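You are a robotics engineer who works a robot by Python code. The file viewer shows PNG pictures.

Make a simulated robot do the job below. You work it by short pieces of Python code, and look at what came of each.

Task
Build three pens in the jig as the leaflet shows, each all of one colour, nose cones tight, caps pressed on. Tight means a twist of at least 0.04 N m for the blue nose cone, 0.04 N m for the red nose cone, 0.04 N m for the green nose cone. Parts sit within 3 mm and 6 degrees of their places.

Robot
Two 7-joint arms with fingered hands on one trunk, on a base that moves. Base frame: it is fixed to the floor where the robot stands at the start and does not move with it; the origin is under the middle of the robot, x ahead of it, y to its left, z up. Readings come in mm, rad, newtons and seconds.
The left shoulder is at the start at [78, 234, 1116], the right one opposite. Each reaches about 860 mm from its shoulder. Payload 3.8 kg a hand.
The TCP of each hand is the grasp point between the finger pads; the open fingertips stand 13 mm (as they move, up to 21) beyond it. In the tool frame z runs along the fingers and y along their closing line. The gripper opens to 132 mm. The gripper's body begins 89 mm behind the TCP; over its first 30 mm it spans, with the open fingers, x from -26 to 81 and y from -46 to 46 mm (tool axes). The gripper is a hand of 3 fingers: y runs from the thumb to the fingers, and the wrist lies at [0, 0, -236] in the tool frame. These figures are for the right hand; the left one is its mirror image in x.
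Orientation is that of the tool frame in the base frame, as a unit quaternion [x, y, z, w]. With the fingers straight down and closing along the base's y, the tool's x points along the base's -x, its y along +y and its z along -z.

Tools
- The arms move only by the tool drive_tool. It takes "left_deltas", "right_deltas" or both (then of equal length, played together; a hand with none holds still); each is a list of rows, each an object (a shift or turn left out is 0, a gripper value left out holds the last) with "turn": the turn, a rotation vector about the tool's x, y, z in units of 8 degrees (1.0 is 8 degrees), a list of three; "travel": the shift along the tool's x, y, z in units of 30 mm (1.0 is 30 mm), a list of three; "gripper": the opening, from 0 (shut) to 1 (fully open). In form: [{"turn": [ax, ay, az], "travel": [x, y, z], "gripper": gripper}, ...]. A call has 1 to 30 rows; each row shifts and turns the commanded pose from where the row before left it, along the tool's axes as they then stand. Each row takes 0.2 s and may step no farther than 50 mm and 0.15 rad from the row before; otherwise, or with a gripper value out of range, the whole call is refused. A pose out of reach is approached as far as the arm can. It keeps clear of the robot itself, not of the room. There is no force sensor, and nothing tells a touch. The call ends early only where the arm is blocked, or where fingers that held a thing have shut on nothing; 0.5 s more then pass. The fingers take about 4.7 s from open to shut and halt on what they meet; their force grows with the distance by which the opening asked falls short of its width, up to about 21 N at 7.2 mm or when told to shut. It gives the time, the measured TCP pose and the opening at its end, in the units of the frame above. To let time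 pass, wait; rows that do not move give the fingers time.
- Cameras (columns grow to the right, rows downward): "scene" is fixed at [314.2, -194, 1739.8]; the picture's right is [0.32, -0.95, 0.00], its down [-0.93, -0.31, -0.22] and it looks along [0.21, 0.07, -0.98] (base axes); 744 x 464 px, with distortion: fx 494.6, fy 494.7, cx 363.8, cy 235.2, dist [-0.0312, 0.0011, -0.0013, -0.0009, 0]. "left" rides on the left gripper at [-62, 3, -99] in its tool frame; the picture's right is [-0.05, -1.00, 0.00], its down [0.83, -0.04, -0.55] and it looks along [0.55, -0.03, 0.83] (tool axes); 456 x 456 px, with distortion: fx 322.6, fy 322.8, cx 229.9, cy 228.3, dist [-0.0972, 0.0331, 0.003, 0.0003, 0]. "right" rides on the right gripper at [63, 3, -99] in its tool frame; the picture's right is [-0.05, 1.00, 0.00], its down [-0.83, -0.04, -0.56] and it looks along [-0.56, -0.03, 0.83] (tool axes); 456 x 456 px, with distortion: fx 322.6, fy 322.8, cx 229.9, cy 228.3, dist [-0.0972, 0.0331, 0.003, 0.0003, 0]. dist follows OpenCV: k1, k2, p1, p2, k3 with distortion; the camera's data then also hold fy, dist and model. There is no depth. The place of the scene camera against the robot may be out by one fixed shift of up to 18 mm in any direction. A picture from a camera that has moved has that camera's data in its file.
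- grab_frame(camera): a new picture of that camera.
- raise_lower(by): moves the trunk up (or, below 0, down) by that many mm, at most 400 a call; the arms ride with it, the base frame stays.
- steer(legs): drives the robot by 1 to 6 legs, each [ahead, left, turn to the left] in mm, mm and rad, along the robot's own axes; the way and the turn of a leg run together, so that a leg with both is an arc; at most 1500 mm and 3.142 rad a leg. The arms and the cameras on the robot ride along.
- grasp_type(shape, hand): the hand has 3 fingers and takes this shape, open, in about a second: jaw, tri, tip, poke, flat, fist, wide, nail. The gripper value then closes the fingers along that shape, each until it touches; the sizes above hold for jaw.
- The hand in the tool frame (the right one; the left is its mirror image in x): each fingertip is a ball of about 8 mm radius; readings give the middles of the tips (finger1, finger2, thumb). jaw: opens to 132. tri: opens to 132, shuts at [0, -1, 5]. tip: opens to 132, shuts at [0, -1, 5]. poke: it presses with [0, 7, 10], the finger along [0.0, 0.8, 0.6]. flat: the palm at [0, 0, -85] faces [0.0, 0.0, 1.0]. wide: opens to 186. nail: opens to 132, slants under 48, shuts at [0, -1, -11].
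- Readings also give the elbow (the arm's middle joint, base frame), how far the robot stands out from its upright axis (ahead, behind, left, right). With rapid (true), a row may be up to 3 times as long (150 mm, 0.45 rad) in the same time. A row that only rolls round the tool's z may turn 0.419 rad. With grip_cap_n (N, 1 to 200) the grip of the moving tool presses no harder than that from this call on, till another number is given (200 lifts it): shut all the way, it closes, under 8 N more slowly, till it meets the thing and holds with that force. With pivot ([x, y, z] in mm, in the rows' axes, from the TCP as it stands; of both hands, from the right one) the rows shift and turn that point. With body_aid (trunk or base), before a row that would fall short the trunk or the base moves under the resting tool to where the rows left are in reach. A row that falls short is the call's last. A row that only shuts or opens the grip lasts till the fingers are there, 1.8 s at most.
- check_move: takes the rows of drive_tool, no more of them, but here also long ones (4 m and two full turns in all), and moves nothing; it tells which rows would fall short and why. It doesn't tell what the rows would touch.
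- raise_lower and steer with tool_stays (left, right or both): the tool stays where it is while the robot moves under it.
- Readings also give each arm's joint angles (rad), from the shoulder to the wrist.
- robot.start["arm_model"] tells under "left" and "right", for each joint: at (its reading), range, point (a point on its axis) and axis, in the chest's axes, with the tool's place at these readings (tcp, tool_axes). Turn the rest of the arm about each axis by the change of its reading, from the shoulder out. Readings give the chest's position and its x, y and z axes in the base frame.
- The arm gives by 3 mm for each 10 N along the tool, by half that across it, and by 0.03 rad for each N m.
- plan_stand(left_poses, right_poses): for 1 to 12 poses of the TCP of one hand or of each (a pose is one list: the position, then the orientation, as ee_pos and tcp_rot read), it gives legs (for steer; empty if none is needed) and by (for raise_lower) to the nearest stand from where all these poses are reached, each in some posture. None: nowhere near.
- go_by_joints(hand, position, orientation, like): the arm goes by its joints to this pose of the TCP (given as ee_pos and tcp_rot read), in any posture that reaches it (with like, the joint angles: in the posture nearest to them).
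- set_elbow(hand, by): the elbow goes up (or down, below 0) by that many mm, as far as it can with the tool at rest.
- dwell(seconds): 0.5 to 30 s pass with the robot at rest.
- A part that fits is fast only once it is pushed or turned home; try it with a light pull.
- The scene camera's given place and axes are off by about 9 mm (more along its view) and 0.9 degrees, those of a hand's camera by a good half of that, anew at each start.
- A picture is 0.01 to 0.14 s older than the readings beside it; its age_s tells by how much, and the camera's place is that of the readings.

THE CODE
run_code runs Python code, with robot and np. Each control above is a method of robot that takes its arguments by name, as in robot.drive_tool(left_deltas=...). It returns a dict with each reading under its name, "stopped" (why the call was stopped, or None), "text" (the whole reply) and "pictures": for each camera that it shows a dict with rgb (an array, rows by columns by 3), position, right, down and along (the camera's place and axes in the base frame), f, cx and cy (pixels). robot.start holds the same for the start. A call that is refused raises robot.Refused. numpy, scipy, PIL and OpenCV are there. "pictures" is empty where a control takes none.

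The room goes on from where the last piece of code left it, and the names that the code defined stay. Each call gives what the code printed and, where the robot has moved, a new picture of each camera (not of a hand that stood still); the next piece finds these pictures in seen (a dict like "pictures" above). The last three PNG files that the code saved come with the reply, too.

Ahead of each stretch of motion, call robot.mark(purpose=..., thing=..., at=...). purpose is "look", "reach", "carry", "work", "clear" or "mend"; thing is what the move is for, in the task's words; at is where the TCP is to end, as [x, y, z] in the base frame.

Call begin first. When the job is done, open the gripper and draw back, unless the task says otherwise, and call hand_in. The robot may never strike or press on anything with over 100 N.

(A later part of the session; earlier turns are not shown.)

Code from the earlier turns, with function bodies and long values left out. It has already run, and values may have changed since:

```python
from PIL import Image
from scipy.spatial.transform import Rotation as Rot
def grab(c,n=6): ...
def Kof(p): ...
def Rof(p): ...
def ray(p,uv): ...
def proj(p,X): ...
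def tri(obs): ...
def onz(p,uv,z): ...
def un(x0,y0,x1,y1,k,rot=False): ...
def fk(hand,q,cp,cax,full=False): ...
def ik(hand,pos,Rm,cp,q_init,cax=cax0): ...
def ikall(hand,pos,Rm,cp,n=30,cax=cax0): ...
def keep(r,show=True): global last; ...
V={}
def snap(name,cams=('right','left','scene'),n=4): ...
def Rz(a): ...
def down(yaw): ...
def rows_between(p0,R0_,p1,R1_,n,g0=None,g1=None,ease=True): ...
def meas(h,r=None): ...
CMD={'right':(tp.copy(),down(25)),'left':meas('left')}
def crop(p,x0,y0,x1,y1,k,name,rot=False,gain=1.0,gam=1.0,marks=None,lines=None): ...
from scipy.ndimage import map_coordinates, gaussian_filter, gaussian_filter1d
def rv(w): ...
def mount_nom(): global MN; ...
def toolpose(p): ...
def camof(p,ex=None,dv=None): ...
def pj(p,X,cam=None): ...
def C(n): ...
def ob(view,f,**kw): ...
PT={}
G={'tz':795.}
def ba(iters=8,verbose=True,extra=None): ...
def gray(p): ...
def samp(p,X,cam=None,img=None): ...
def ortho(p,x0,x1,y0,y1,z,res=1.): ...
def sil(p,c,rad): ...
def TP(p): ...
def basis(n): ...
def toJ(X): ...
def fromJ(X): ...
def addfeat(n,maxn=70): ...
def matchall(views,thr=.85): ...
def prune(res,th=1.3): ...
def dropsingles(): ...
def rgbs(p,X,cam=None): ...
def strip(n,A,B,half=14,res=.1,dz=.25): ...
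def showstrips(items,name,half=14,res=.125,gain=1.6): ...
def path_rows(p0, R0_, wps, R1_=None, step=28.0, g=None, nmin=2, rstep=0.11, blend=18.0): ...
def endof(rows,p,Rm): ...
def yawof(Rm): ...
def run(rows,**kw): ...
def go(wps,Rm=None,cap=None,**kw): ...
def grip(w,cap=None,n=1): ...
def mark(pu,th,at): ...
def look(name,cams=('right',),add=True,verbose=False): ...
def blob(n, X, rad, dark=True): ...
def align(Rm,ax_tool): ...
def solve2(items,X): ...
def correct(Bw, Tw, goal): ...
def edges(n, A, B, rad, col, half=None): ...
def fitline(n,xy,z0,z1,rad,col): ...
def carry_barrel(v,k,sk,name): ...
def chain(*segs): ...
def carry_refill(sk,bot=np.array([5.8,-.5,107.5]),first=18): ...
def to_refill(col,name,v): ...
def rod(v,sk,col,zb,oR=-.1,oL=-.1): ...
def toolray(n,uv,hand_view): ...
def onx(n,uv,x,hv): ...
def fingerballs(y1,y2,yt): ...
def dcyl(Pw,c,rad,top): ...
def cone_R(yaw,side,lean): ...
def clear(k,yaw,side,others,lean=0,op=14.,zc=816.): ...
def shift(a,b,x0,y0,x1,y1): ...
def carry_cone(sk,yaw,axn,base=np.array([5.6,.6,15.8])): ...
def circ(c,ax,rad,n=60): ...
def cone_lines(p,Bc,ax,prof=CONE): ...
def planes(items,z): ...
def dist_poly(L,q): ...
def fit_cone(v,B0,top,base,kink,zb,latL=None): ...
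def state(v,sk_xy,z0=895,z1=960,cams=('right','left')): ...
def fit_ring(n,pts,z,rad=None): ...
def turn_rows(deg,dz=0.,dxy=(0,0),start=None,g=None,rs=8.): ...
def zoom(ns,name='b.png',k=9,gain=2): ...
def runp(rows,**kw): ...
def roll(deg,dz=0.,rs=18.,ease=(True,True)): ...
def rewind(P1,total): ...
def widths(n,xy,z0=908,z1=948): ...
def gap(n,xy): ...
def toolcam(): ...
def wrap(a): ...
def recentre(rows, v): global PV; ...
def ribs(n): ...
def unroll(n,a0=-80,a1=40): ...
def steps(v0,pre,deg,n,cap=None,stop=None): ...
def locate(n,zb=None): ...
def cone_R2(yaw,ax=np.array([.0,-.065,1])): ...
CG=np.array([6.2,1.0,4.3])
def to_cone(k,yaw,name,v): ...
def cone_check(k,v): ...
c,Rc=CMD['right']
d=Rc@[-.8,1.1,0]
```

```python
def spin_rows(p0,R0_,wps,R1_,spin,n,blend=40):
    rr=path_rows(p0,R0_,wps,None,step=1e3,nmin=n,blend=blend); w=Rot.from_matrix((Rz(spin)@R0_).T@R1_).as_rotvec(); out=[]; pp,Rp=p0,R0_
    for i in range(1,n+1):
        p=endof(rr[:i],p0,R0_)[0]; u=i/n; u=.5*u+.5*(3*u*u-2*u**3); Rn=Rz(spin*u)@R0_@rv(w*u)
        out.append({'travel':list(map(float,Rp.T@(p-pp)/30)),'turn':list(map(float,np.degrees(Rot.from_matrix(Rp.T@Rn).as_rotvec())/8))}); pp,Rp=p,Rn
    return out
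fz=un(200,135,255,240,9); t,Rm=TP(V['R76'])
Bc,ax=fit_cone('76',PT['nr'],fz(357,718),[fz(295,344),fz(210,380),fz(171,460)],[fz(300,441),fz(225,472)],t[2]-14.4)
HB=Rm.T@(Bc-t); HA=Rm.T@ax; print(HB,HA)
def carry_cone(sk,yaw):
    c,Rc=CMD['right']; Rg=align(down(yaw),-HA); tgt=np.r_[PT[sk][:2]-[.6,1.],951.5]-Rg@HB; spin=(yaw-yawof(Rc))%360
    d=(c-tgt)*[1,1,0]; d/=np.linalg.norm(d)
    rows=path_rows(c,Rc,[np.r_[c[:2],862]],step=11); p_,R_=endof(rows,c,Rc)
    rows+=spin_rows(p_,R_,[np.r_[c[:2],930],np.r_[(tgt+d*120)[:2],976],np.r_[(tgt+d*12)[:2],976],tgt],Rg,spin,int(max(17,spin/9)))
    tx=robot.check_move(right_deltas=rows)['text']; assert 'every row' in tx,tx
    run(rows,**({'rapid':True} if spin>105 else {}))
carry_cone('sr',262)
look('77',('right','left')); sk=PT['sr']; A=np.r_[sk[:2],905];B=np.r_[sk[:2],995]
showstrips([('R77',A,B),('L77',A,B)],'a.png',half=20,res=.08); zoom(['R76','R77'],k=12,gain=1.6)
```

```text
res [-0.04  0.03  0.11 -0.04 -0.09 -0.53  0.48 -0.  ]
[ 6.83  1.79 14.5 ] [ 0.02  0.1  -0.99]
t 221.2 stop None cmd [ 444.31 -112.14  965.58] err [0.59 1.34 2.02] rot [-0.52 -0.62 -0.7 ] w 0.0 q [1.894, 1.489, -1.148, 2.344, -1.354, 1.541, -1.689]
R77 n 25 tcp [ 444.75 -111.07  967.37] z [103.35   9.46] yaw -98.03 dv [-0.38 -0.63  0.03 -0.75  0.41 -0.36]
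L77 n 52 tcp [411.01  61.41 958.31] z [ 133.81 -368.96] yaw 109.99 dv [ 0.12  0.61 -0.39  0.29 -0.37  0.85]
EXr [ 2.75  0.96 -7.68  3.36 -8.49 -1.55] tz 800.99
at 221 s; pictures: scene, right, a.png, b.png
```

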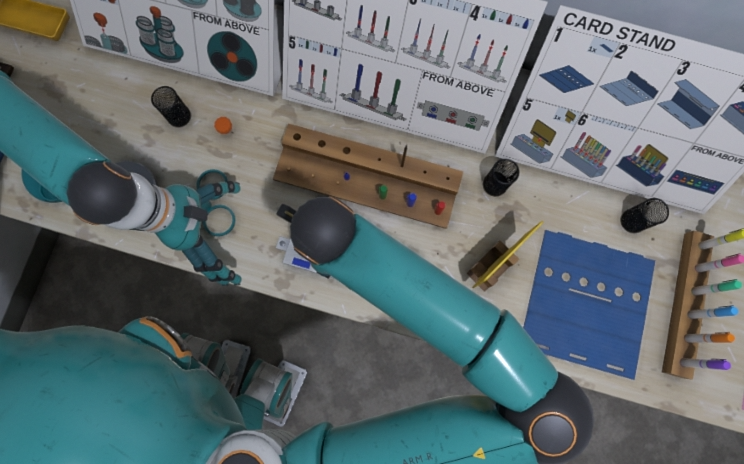

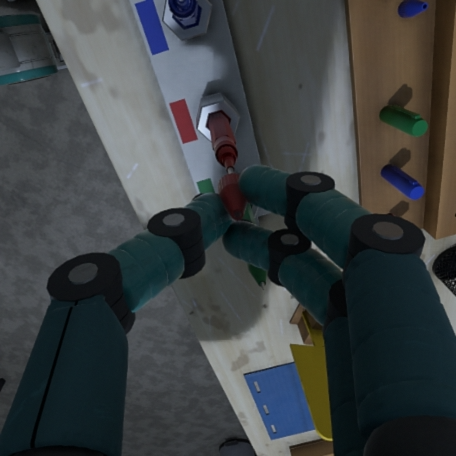

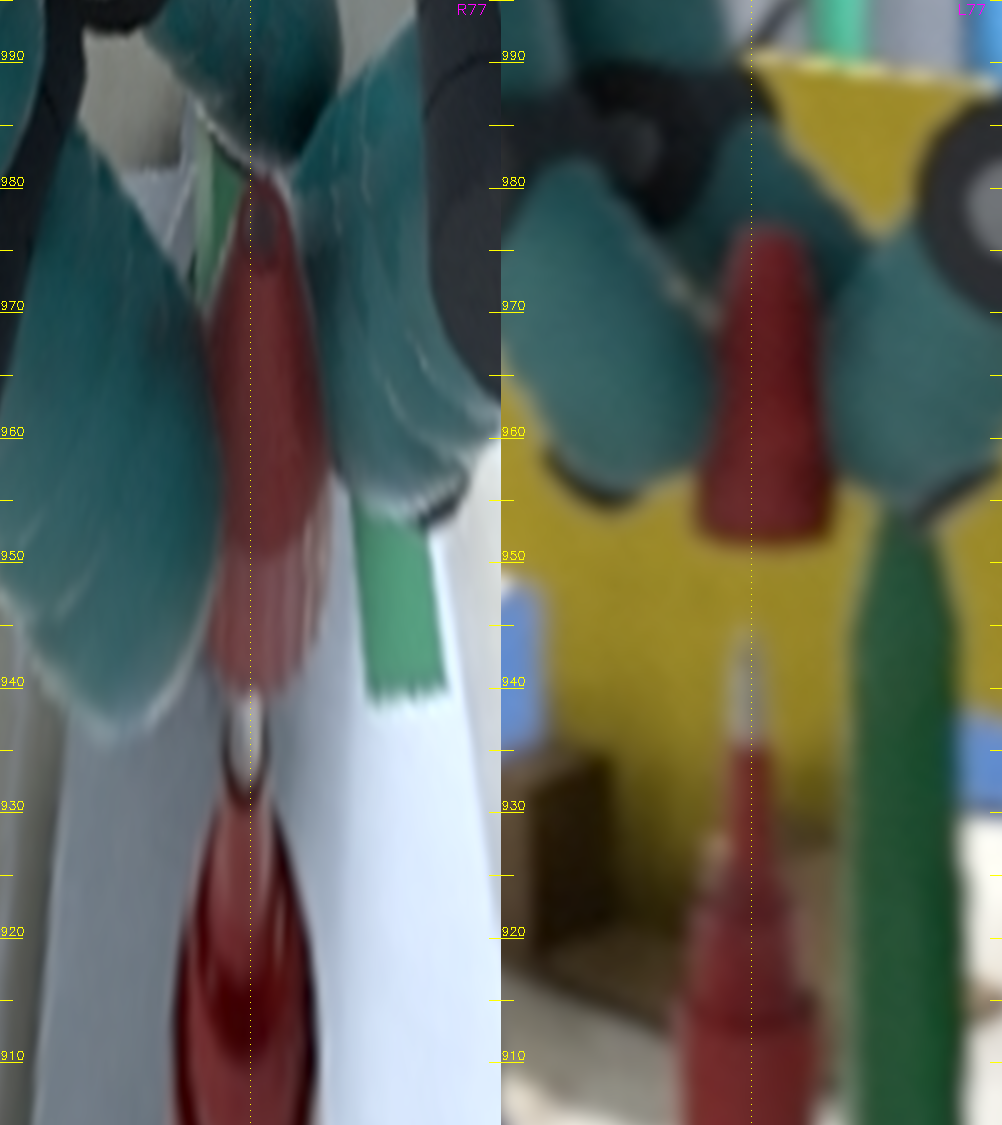

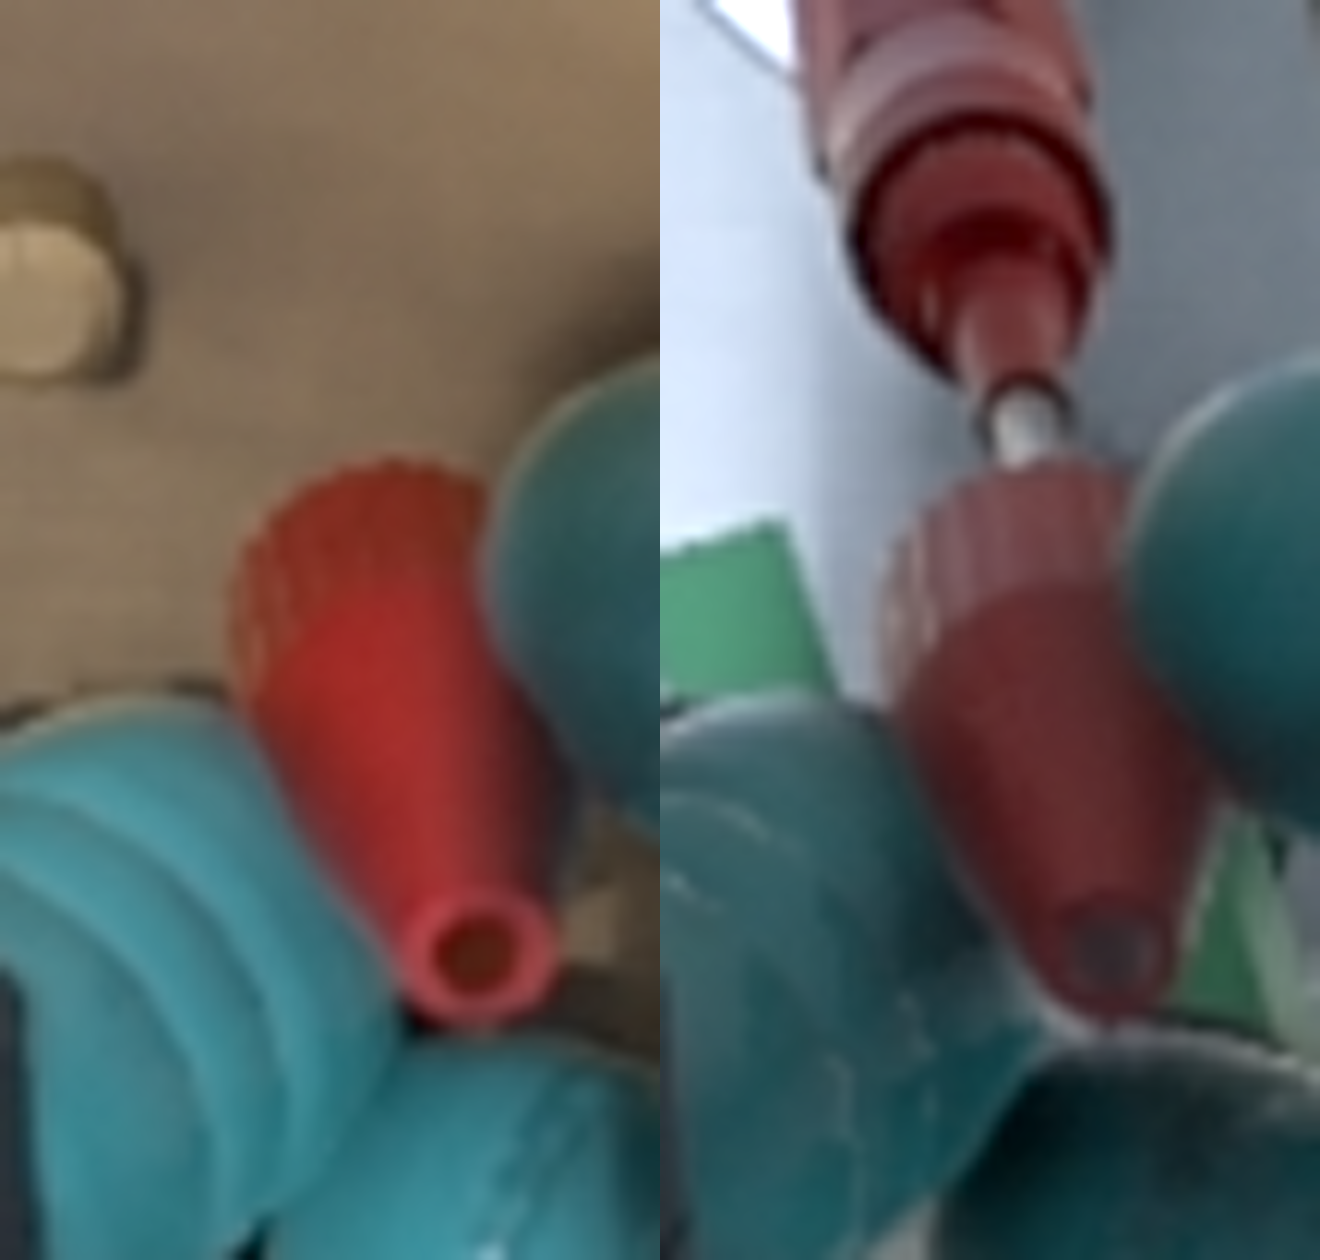

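```python
fz=un(200,135,255,240,12); pen=PT['sr'].copy(); ZS=G['tz']+114.0
Bc,ax=fit_cone('77',sk,fz(450,950),[fz(385,460),fz(268,510),fz(219,620)],[fz(395,585),fz(295,628)],952.9,1.05); print(Bc-sk,ax)
ring=fit_ring('R77',[fz(*q) for q in((322,111),(230,145),(187,225),(210,310),(420,150),(453,230))],ZS); print(ring[0]-sk,ring[1:], onz(C('R77'),fz(366,421),ZS+20.6)-sk)
pen=ring[0]; t,Rm=TP(V['R77']); HB=Rm.T@(Bc-t); HA=Rm.T@ax; print(HB,HA)
p1,R1_=correct(Bc,Bc+24*ax,np.r_[pen[:2],947])
run(chain((p1,R1_,dict(nmin=2)),(p1-[0,0,21.5],None,dict(step=4))))
state('78',pen); zoom(['R78'],k=12,gain=1.8)
```

```text
res [ 0.06  0.11  0.75  0.08 -0.61 -0.36 -0.57 -0.13 -1.1 ]
[ -0.64  -0.39 107.47] [-0.01  0.02  1.  ]
[ 0.4   0.33 69.59] (np.float64(5.730135471382206), array([-0.06,  0.02,  0.05, -0.05,  0.02,  0.01])) [ 0.43  0.06 90.19]
[ 6.33  1.32 14.86] [ 0.04  0.09 -1.  ]
t 223.0 stop None cmd [ 445.47 -111.67  938.1 ] err [1.13 1.77 3.  ] rot [ 4.33 -5.73 -2.32] w 0.0 q [1.82, 1.492, -1.169, 2.356, -1.417, 1.475, -1.698]
R78 n 22 tcp [ 446.3  -110.5   940.58] z [96.89 35.73] yaw -98.0 dv [-0.35 -0.53 -0.42  0.16  0.18 -0.11]
L78 n 56 tcp [411.13  61.49 958.29] z [ 133.9  -368.79] yaw 110.0 dv [ 0.14  0.65 -0.36  0.35 -0.38  1.  ]
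EXr [ 2.7   0.96 -7.88  3.41 -8.47 -1.56] tz 801.2
base by hand [  0.42   0.23 926.23] cmd base [ -0.49  -1.02 923.69] [[11.6, 11.0, 5.7], [-12.8, 3.6, 3.5], [0.0, -7.9, 4.8]]
at 223 s; pictures: scene, right, a.png, b.png
```

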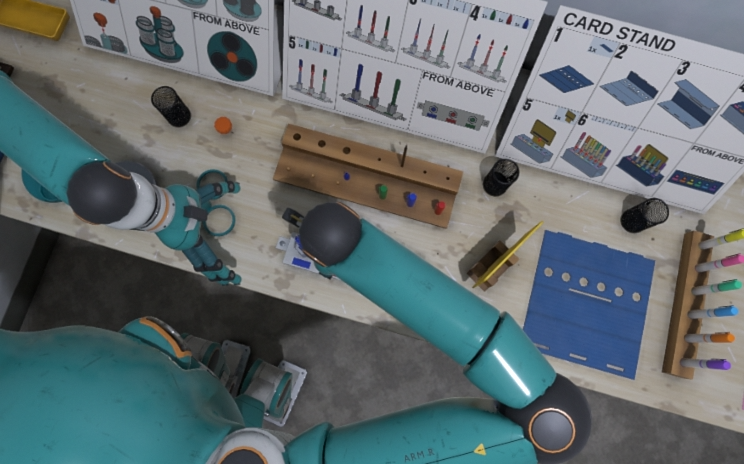

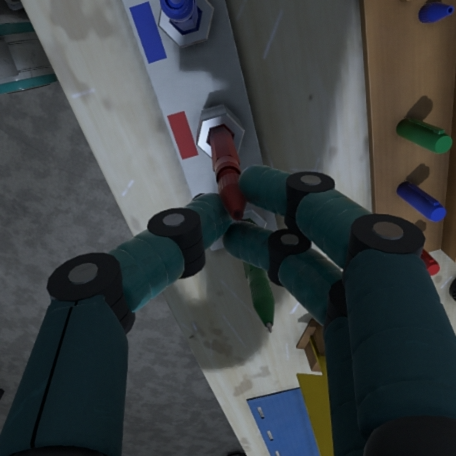

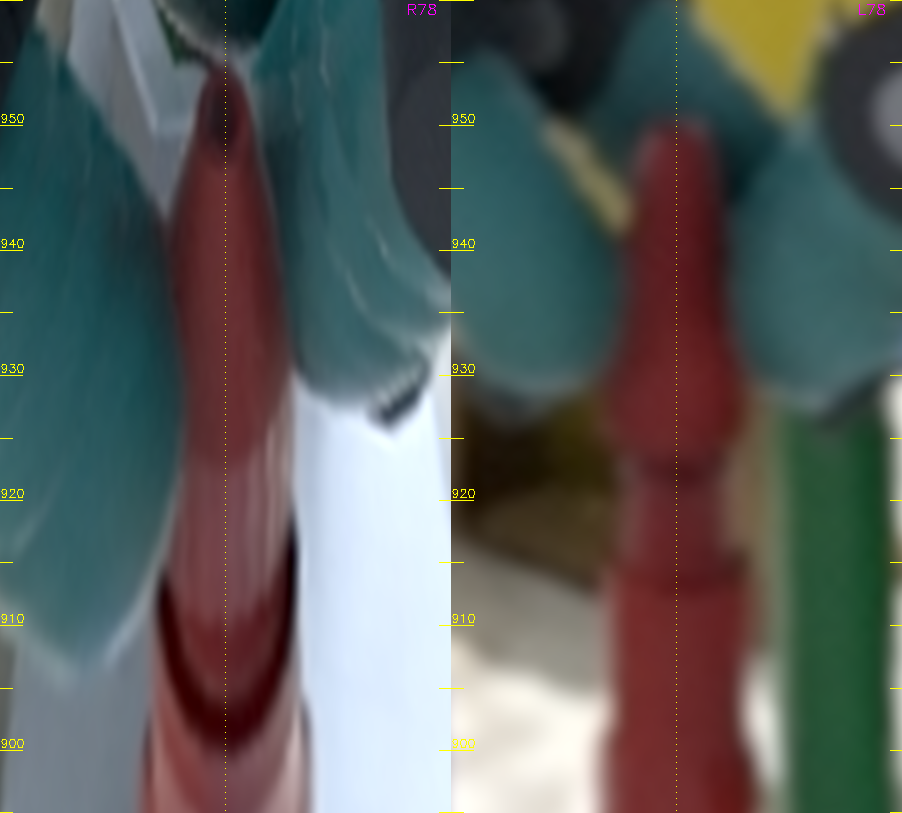

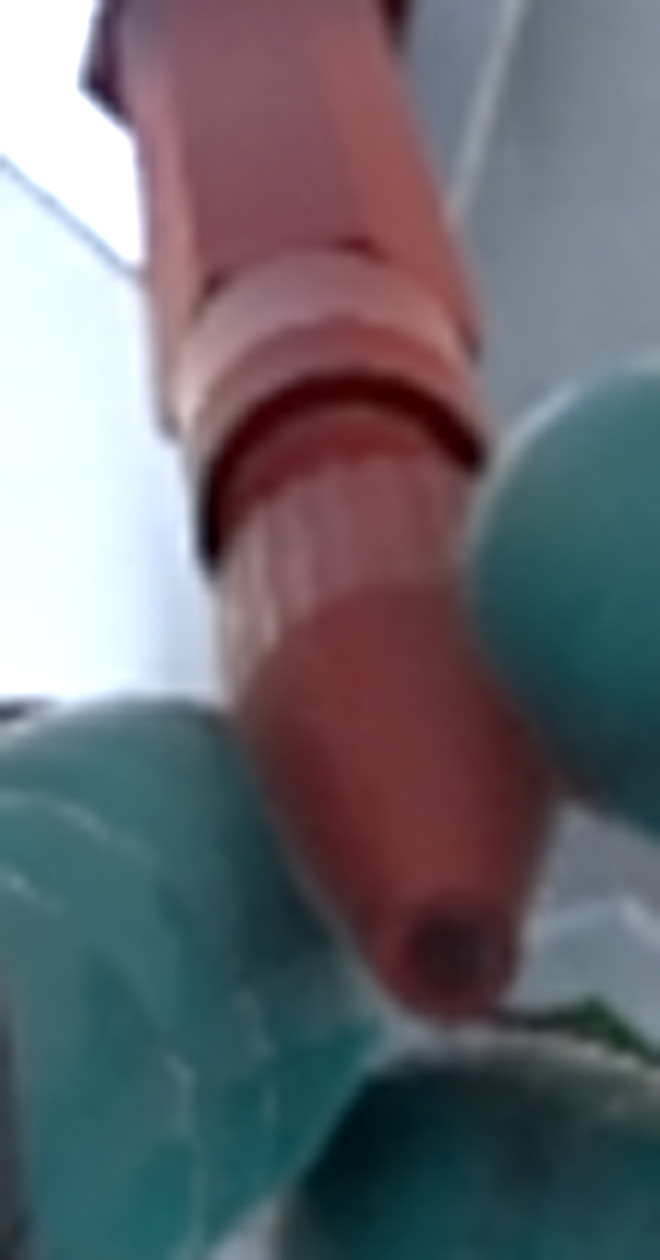

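```python
showstrips([(c_+'78',np.r_[pen[:2],895],np.r_[pen[:2],960]) for c_ in 'RL'],'a.png',half=18,res=.08)
```

```text
at 223 s; pictures: a.png
```

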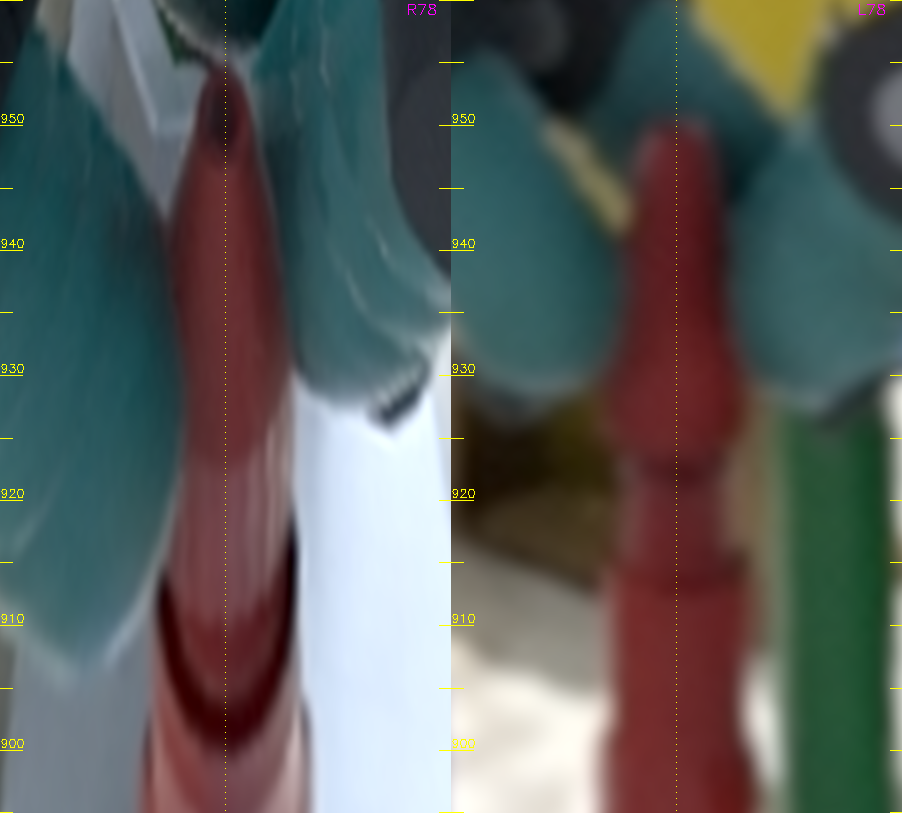

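```python
c=CMD['right'][0]
go(c+[-.2,-.1,-7.6],None,nmin=4)
state('79',pen)
```

```text
t 224.2 stop None cmd [ 445.27 -111.77  930.5 ] err [0.63 0.47 2.5 ] rot [ 4.33 -5.73 -2.32] w 0.0 q [1.805, 1.491, -1.176, 2.363, -1.438, 1.463, -1.693]
R79 n 21 tcp [ 445.88 -110.82  933.09] z [96.14 34.51] yaw -97.99 dv [-0.28  0.05  0.35 -0.02  0.31  0.57]
L79 n 51 tcp [411.03  61.56 958.31] z [ 133.77 -368.83] yaw 110.0 dv [ 0.14  0.64 -0.35  0.36 -0.3   0.97]
EXr [ 2.7   0.95 -7.92  3.41 -8.46 -1.58] tz 801.23
base by hand [ -0.02  -0.11 918.72] cmd base [ -0.69  -1.12 916.09] [[11.8, 11.7, 6.2], [-12.8, 3.6, 3.5], [0.0, -7.9, 4.8]]
at 224 s; pictures: scene, right, a.png
```

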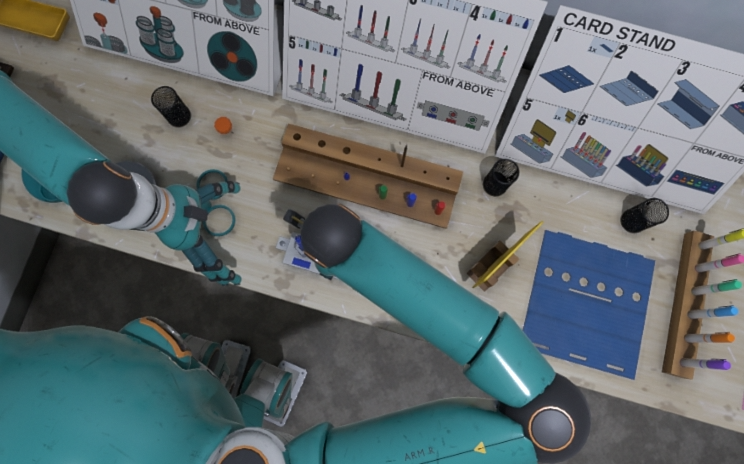

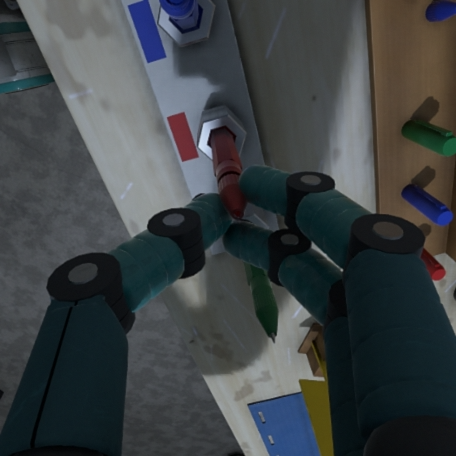

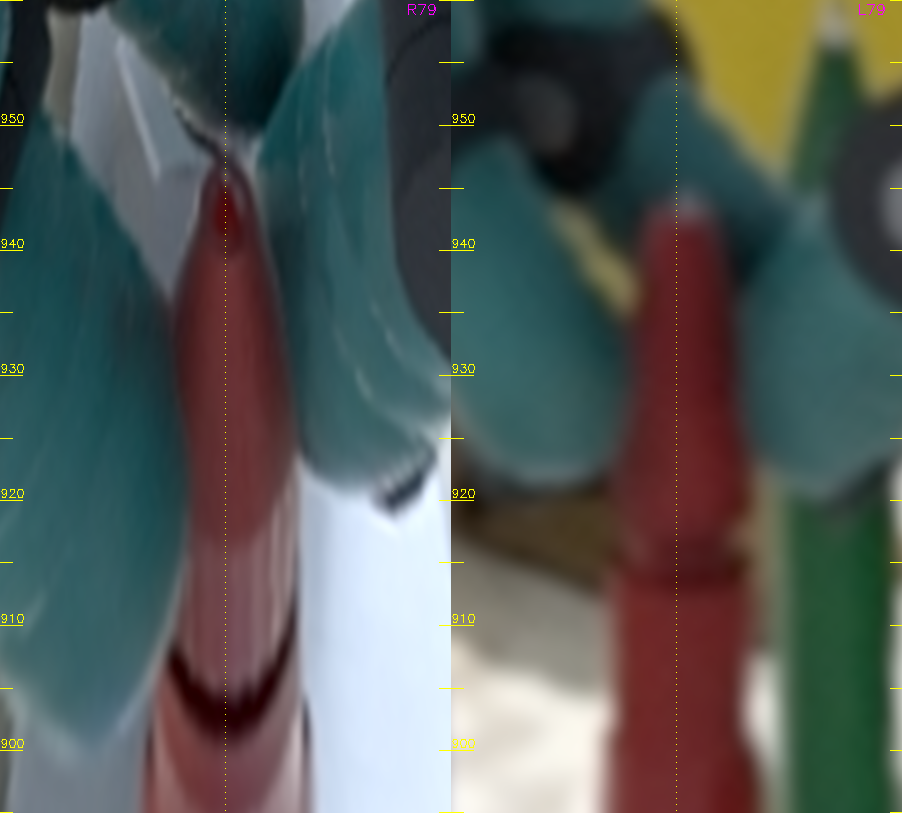

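```python
mark('work','red nose cone',CMD['right'][0])
rows=turn_rows(264,dz=-1.7,dxy=(-.2,0.1),rs=10)
tx=robot.check_move(right_deltas=rows)['text']; print(tx[:300])
if 'every row' in tx:
    run(rows,rapid=True,grip_cap_n=8); state('80',pen); ribs('R80'); zoom(['R79','R80'])
```

```text
every row is in reach
right fingertips at the last pose, as now bent (base frame): [[443.0, -94.0, 926.0], [467.0, -103.0, 927.0], [455.0, -114.0, 924.0]]
t 229.9 stop None cmd [ 455.47 -107.98  928.8 ] err [0.03 0.68 3.3 ] rot [-3.41 -4.87 -2.21] w 0.0 q [1.967, 1.473, -1.405, 2.222, -1.288, 1.386, 2.773]
R80 n 24 tcp [ 455.2  -106.57  931.48] z [-33.48  85.88] yaw -2.13 dv [-0.26  0.79 -0.03  1.24  0.17  0.39]
L80 n 50 tcp [411.    61.54 958.36] z [ 133.87 -368.98] yaw 109.99 dv [ 0.11  0.68 -0.36  0.22 -0.43  0.86]
EXr [ 2.71  0.94 -7.72  3.42 -8.38 -1.59] tz 801.05
base by hand [ -1.08   0.38 917.02] cmd base [ -0.89  -1.02 914.39] [[11.7, 10.6, 6.1], [-12.2, 3.5, 2.9], [0.0, -7.9, 4.8]]
  R80 xy 5.8 1.0 amp 0.3 phase 21 gap -0.87
at 230 s; pictures: scene, right, a.png, b.png
```

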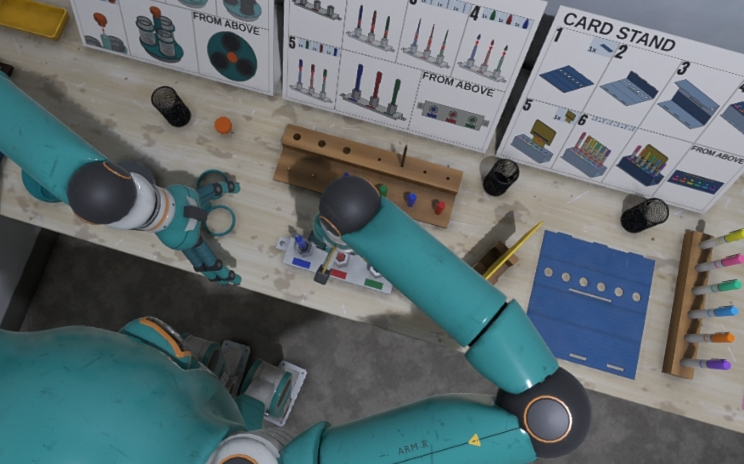

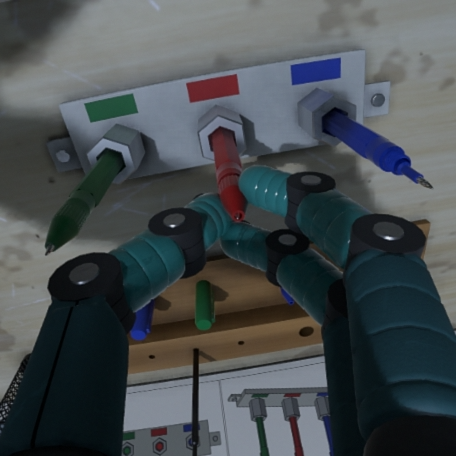

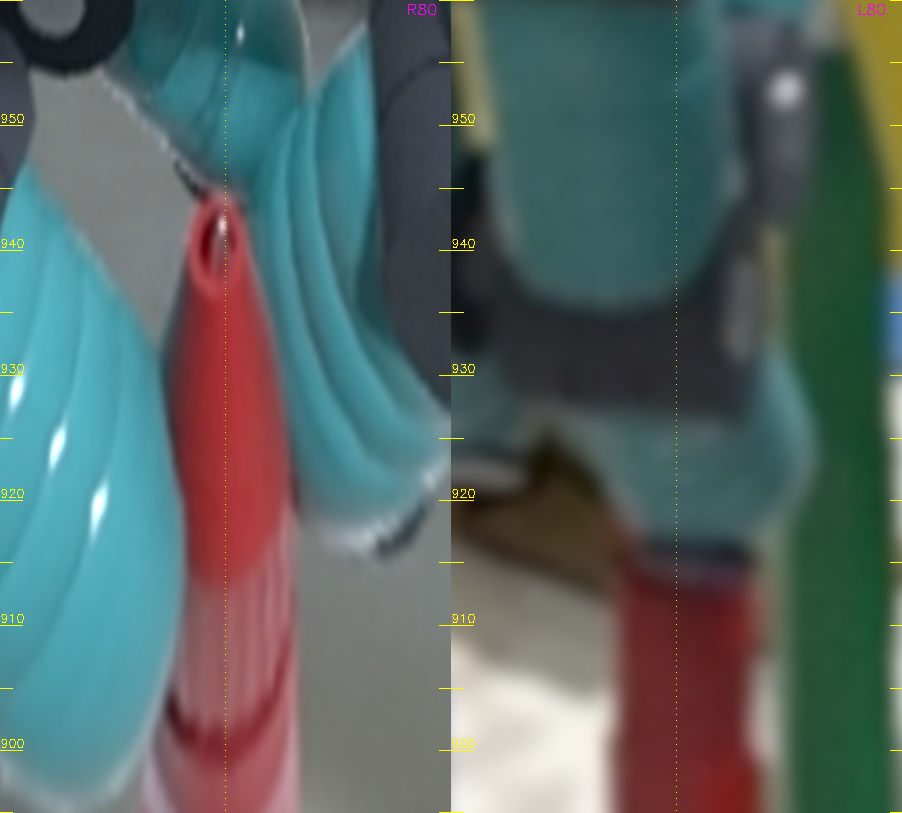

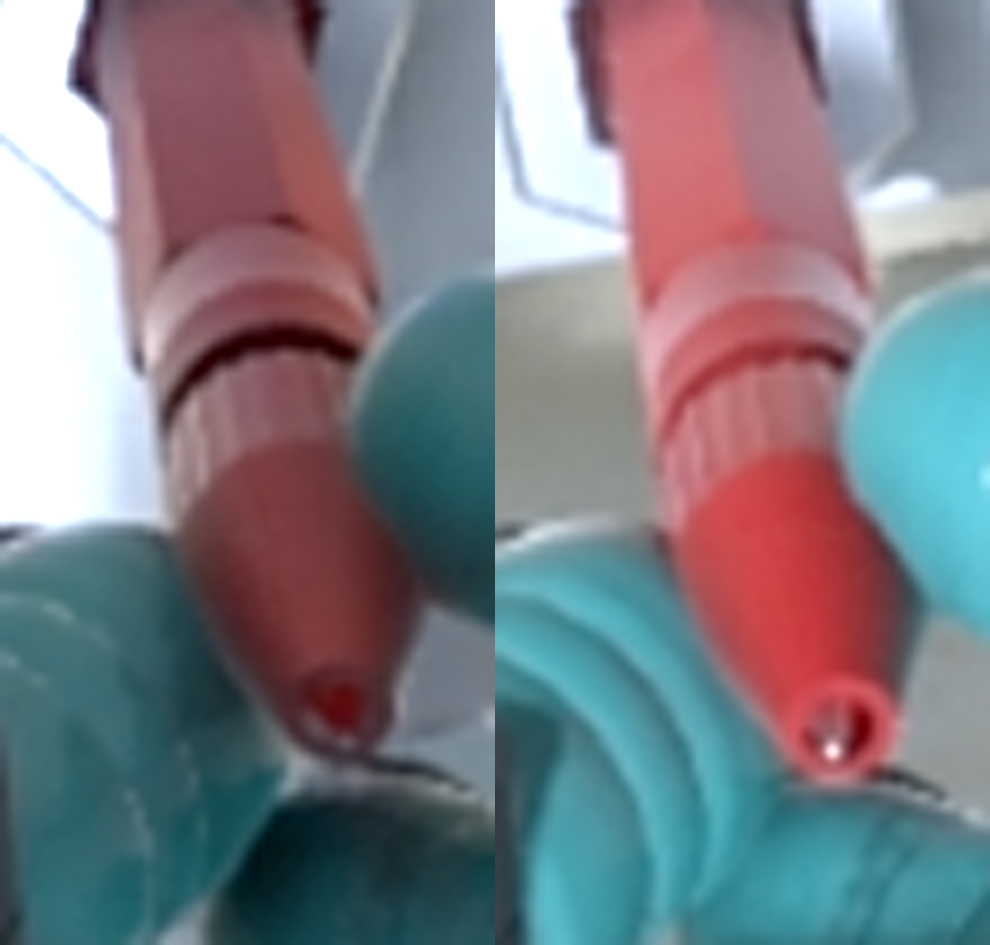

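```python
grip(16); PV=np.array([6.3,.9,4.3]); PG=np.r_[pen[:2]+[-.5,-1.05],921.9]
rewind(PG,297); grip(0,cap=10,n=3); snap('81',('right',),8); p1=ribs('R81')
runp(roll(297,dz=-1.1,rs=11),rapid=True); snap('82',('right',),8); p2=ribs('R82'); zoom(['R81','R82'])
```

```text
t 231.3 stop None cmd [ 455.47 -107.98  928.8 ] err [-1.47  2.68  1.2 ] rot [-3.33 -2.96 -0.13] w 16.1 q [1.963, 1.473, -1.407, 2.224, -1.292, 1.382, 2.772]
  tips [[12.1, 17.3, 4.5], [-12.1, 14.6, 4.8], [0.4, -18.1, 5.0]]
t 236.2 stop None piv [ 449.   -105.17  921.9 ] yaw 295.0 err [-0.36  1.26  1.6 ] rot [ 2.3  -3.83  4.83] w 15.7 q [1.808, 1.419, -1.192, 2.265, -1.382, 1.531, -2.313]
t 237.9 stop None cmd [ 450.86 -111.26  926.2 ] err [-0.56  1.36  1.3 ] rot [ 0.61 -2.76  0.38] w 3.8 q [1.808, 1.419, -1.192, 2.267, -1.382, 1.531, -2.309]
  tips [[11.9, 12.5, 5.4], [-11.8, 1.6, 1.8], [0.4, -9.3, 3.0]]
  R81 xy 3.8 2.3 amp 3.0 phase 41 gap -3.20
t 243.9 stop None piv [ 449.   -105.17  920.8 ] yaw 358.0 err [0.83 1.09 2.4 ] rot [ 2.07  3.96 -3.87] w 3.5 q [2.007, 1.422, -1.436, 2.251, -1.354, 1.431, 2.862]
  R82 xy 3.1 2.0 amp 1.7 phase -133 gap -0.68
at 244 s; pictures: scene, right, b.png
```

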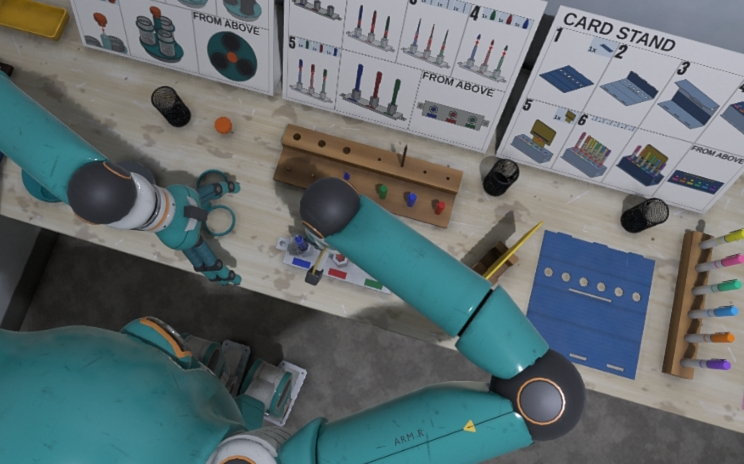

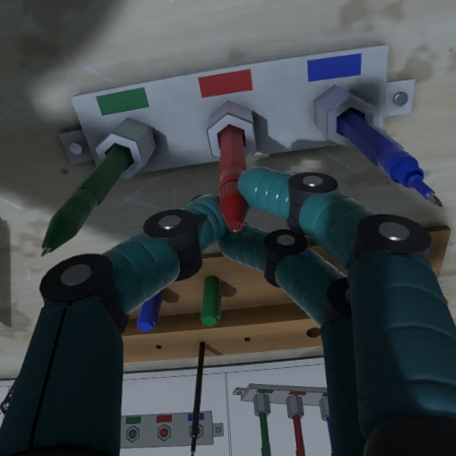

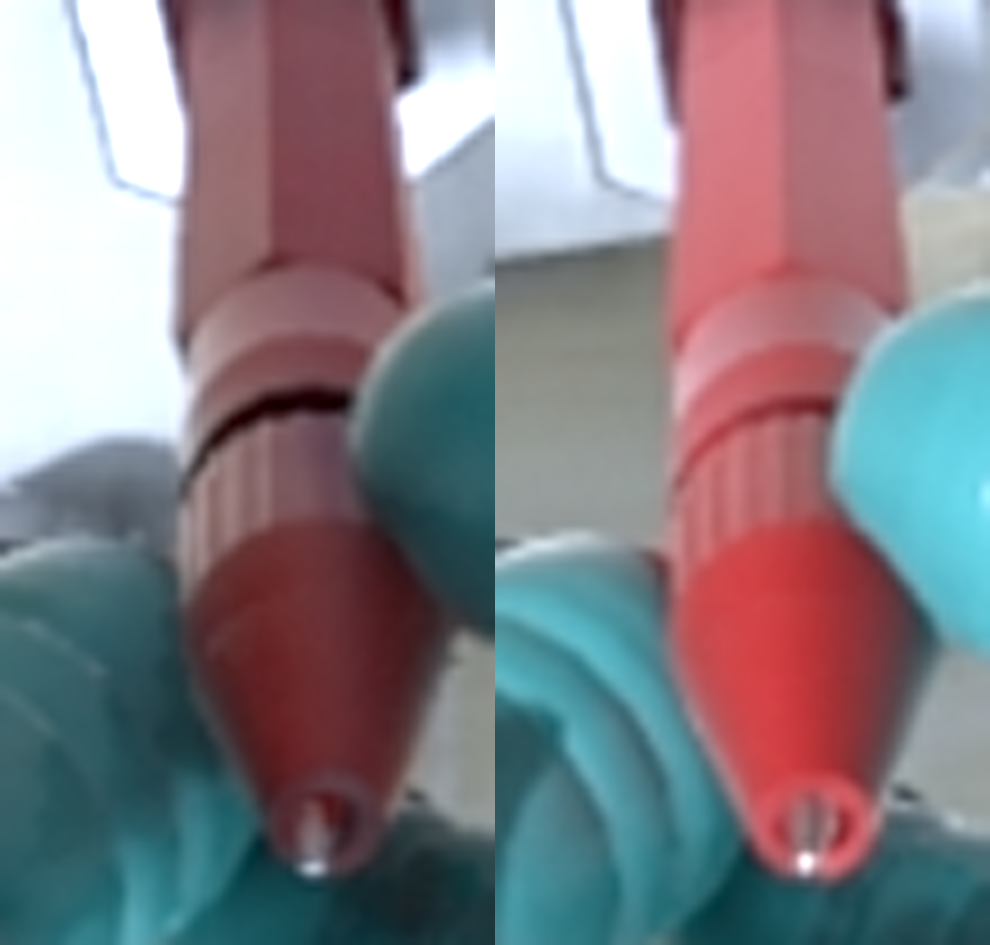

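```python
grip(16); PG=np.r_[pen[:2]+[-.4,-1.15],921.3]
rewind(PG,297); grip(0,cap=10,n=3); snap('83',('right',),8)
runp(roll(295,dz=-1.2,rs=11),rapid=True); snap('84',('right',),8); zoom(['R83','R84'])
def locate(n,zb=None):
    p=V[n]; cam=toolcam(); Yl=p['avg'].mean(2); a=np.log(gaussian_filter(p['avg'],(.4,.4,0))+6)
    def UV(x,y,z,rad,th): return pj(p,np.stack(np.broadcast_arrays(x+rad*np.cos(th),y+rad*np.sin(th),z),-1),cam)
    def col(uv): return np.stack([map_coordinates(a[...,k],[uv[...,1],uv[...,0]],order=1) for k in range(3)],-1)
    def e(u1,u2,m): return np.minimum(np.linalg.norm(col(u1)-col(u2),axis=-1),m).mean(-1)
    t1=np.radians(np.arange(-72,14,3.)); t2=np.radians(np.arange(-60,8,3.)); t3=np.radians(np.arange(100,261,8.))
    def score(X,Y,Zb):
        return e(UV(X,Y,Zb-10.2,6.1,t1),UV(X,Y,Zb-10.2,5.5,t1),.8)+.4*e(UV(X,Y,Zb-24,2.4,t3),UV(X,Y,Zb-24,1.9,t3),1.5)
    x0,y0,z0=6.,2.,p.get('zb',11.5)
    for w,st,wz,sz in((3.5,.25,3,.5),(.4,.05,.5,.1)):
        xs,ys,zs=np.meshgrid(np.arange(x0-w,x0+w,st),np.arange(y0-w,y0+w,st),np.arange(z0-wz,z0+wz+1e-6,sz) if zb is None else [zb],indexing='ij')
        sc=score(xs[...,None],ys[...,None],zs[...,None]); i=np.unravel_index(sc.argmax(),sc.shape); x0,y0,z0=xs[i],ys[i],zs[i]
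    p['zbf']=z0
    def S(x,y,h,rad,th,o=1,img=Yl):
        uv=UV(x,y,z0-h,rad,th); return map_coordinates(img,[uv[...,1],uv[...,0]],order=o)
    return x0,y0,S
def overlay(ns,name='c.png'):
    out=[]
    for n in ns:
        x,y,_=V[n]['cone']; z=V[n]['zbf']; th=np.linspace(0,6.29,50)
        L=[pj(V[n],np.c_[x+r_*np.cos(th),y+r_*np.sin(th),0*th+z-h],toolcam()) for h,r_ in((0,5.85),(10.2,5.8),(24,2.15))]
        out.append(crop(V[n],200,135,255,240,7,None,gain=2,gam=.8,lines=L))
    Image.fromarray(np.hstack(out)).save(name)
for n in['R81','R82','R83','R84']: ribs(n); print(V[n]['zbf'])
overlay(['R81','R82','R83','R84'])
```

```text
t 245.0 stop None cmd [ 455.27 -106.29  925.1 ] err [0.83 1.19 2.5 ] rot [ 2.   -0.03 -1.87] w 16.6 q [2.007, 1.422, -1.436, 2.251, -1.354, 1.431, 2.861]
  tips [[11.9, 17.0, 5.1], [-11.4, 14.0, 4.8], [0.0, -16.8, 3.4]]
t 249.8 stop None piv [ 449.1  -105.27  921.3 ] yaw 295.0 err [-1.26  0.86  2.2 ] rot [2.76 0.61 2.07] w 17.5 q [1.808, 1.421, -1.196, 2.265, -1.381, 1.527, -2.311]
t 251.9 stop None cmd [ 450.96 -111.36  925.6 ] err [-1.36  0.86  2.2 ] rot [ 5.06 -3.22 -2.38] w 3.7 q [1.808, 1.421, -1.197, 2.265, -1.381, 1.527, -2.307]
  tips [[12.1, 11.5, 5.9], [-11.7, 4.8, 3.7], [0.4, -11.1, 3.5]]
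t 258.0 stop None piv [ 449.1  -105.27  920.1 ] yaw 0.0 err [-0.01  1.17  2.6 ] rot [ 2.    0.   -6.78] w 3.3 q [2.023, 1.424, -1.445, 2.253, -1.349, 1.426, 2.833]
  R81 xy 6.4 2.8 amp 2.9 phase 113 gap 1.87
8.0
  R82 xy 6.3 2.5 amp 2.2 phase -85 gap 0.67
8.0
  R83 xy 6.0 1.9 amp 2.7 phase 127 gap 1.47
8.299999999999999
  R84 xy 6.6 1.1 amp 1.8 phase 169 gap 0.50
8.0
at 258 s; pictures: scene, b.png, c.png
```

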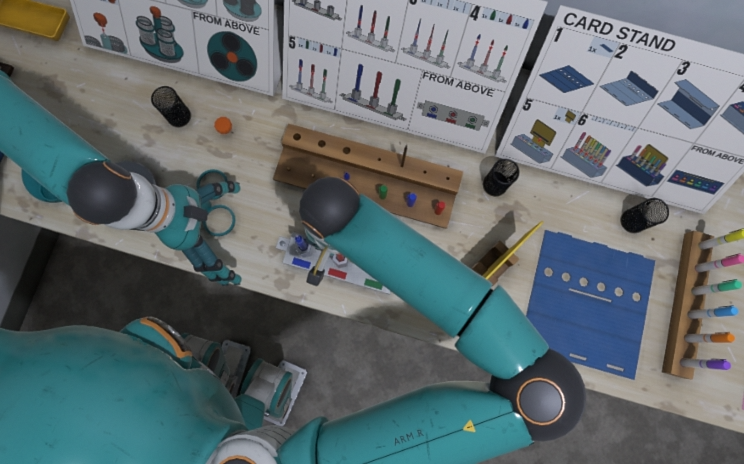

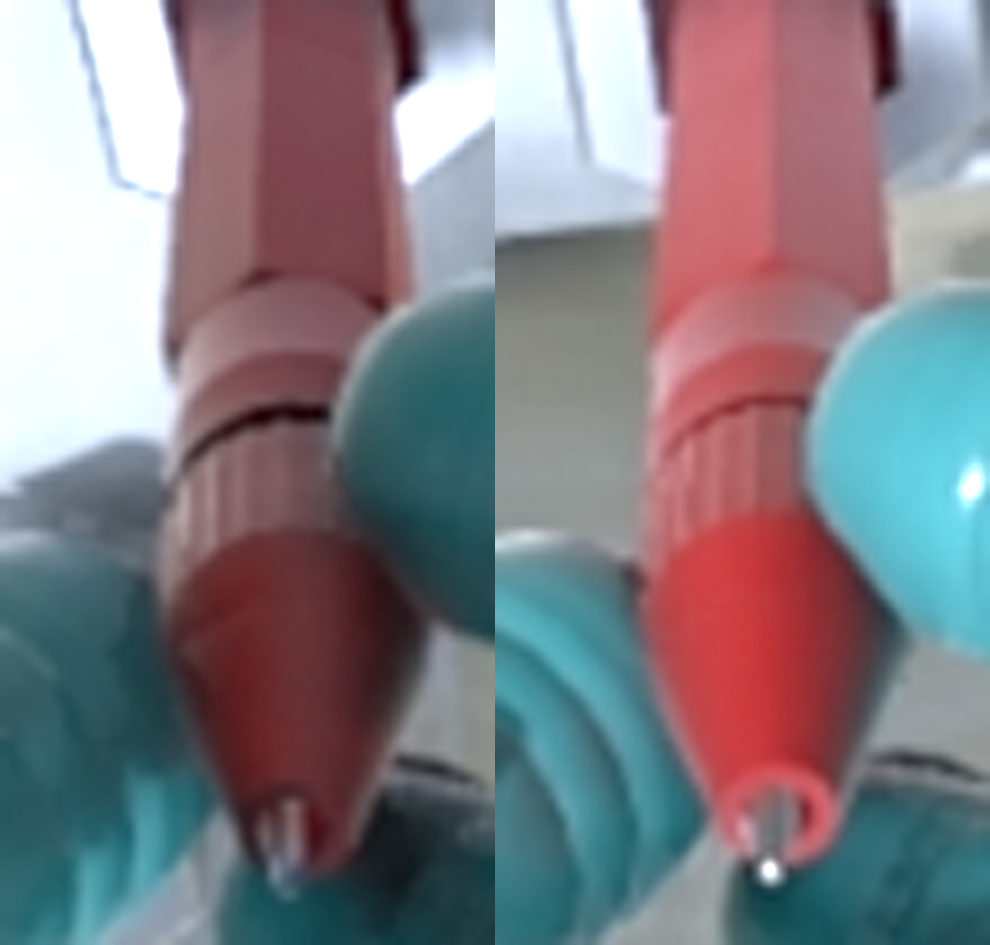

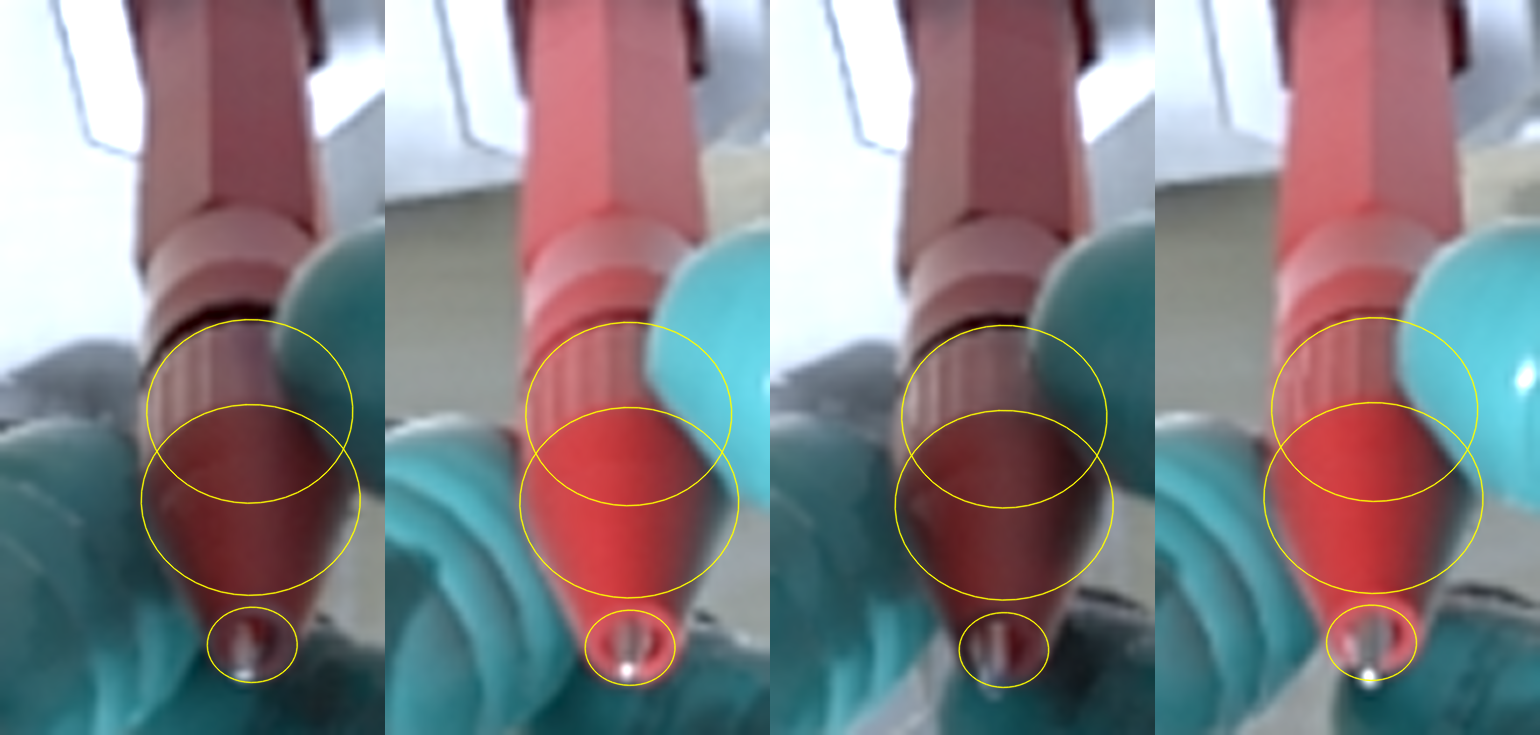

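```python
look('85',('right','left'),add=False); t,Rm=TP(V['R85']); print('pen in tool',Rm.T@(np.r_[pen[:2],915.6]-t),'cmd err',t-CMD['right'][0])
gl=[n for n in V if n[0]=='R' and 'cone' in V[n]]
for n in gl: print(n,np.round(V[n]['cone'],2),round(yawof(V[n]['r']['cmd'][1])%360),np.round(V[n]['r']['cmd'][0],1),V[n]['r']['right_gripper_width'])
```

```text
R85 n 26 tcp [ 454.86 -104.64  927.09] z [0.62 4.33] yaw -0.35 dv [-0.48  0.42 -0.07  0.88  0.1   0.37]
L85 n 48 tcp [411.13  61.35 958.49] z [ 133.84 -368.88] yaw 109.98 dv [ 0.13  0.7  -0.33  0.2  -0.34  0.83]
EXr [ 2.72  0.92 -7.73  3.41 -8.3  -1.59] tz 801.08
pen in tool [ 5.37  0.44 11.49] cmd err [-0.54  1.53  2.69]
R64 [5.82 2.9  0.46] 112 [ 453.1 -168.1  926.6] 2.3
R650 [10.92  3.76 -0.44] 85 [ 456.1 -168.9  926.6] 2.3
R651 [5.92 3.56 0.35] 58 [ 458.4 -171.   926.5] 2.5
R652 [5.82 3.56 0.15] 31 [ 459.6 -173.9  926.5] 2.5
R653 [5.86 3.44 0.16] 4 [ 459.3 -176.9  926.4] 2.5
R66 [6.5  2.56 0.13] 204 [ 446.5 -176.6  925.8] 1.6
R670 [5.98 1.3  0.16] 177 [ 446.6 -174.9  925.8] 1.5
R671 [6.44 2.22 0.05] 150 [ 447.2 -172.1  925.7] 1.5
R680 [ 6.48  2.3  -0.02] 123 [ 451.  -168.6  925.7] 0.4
R690 [ 6.44  2.2  -0.05] 99 [ 453.7 -168.4  925.7] 0.4
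R691 [ 9.32  1.14 -0.14] 75 [ 456.2 -169.3  925.7] 0.5
R692 [11.36 -0.08 -0.16] 51 [ 458.1 -171.1  925.7] 0.1
R70 [ 6.32  1.72 -0.02] 51 [ 458.1 -171.1  925.7] 17.2
R71 [ 4.28  3.58 -0.16] 51 [ 457.7 -171.4  923.7] 2.4
R720 [ 3.82  3.82 -0.15] 44 [ 458.  -172.   923.7] 2.4
R721 [ 3.46  3.34 -0.15] 37 [ 458.3 -172.6  923.7] 2.4
R722 [3.56 1.74 0.03] 30 [ 458.5 -173.3  923.7] 2.4
R723 [ 4.5   2.64 -0.01] 23 [ 458.7 -174.   923.7] 2.4
R724 [ 4.54  2.02 -0.14] 16 [ 458.7 -174.7  923.7] 2.3
R725 [4.94 2.3  0.01] 9 [ 458.7 -175.4  923.7] 1.5
R726 [4.94 2.28 0.01] 2 [ 458.5 -176.1  923.7] 0.9
R80 [ 5.82  1.   -0.87] 358 [ 455.5 -108.   928.8] 0.0
R81 [6.45 2.8  1.87] 295 [ 450.9 -111.3  926.2] 3.8
R82 [6.3  2.45 0.67] 358 [ 455.3 -106.3  925.1] 3.5
R83 [6.   1.9  1.47] 295 [ 451.  -111.4  925.6] 3.7
R84 [6.65 1.1  0.5 ] 0 [ 455.4 -106.2  924.4] 3.3
at 258 s; pictures: none, as the robot has not moved
```

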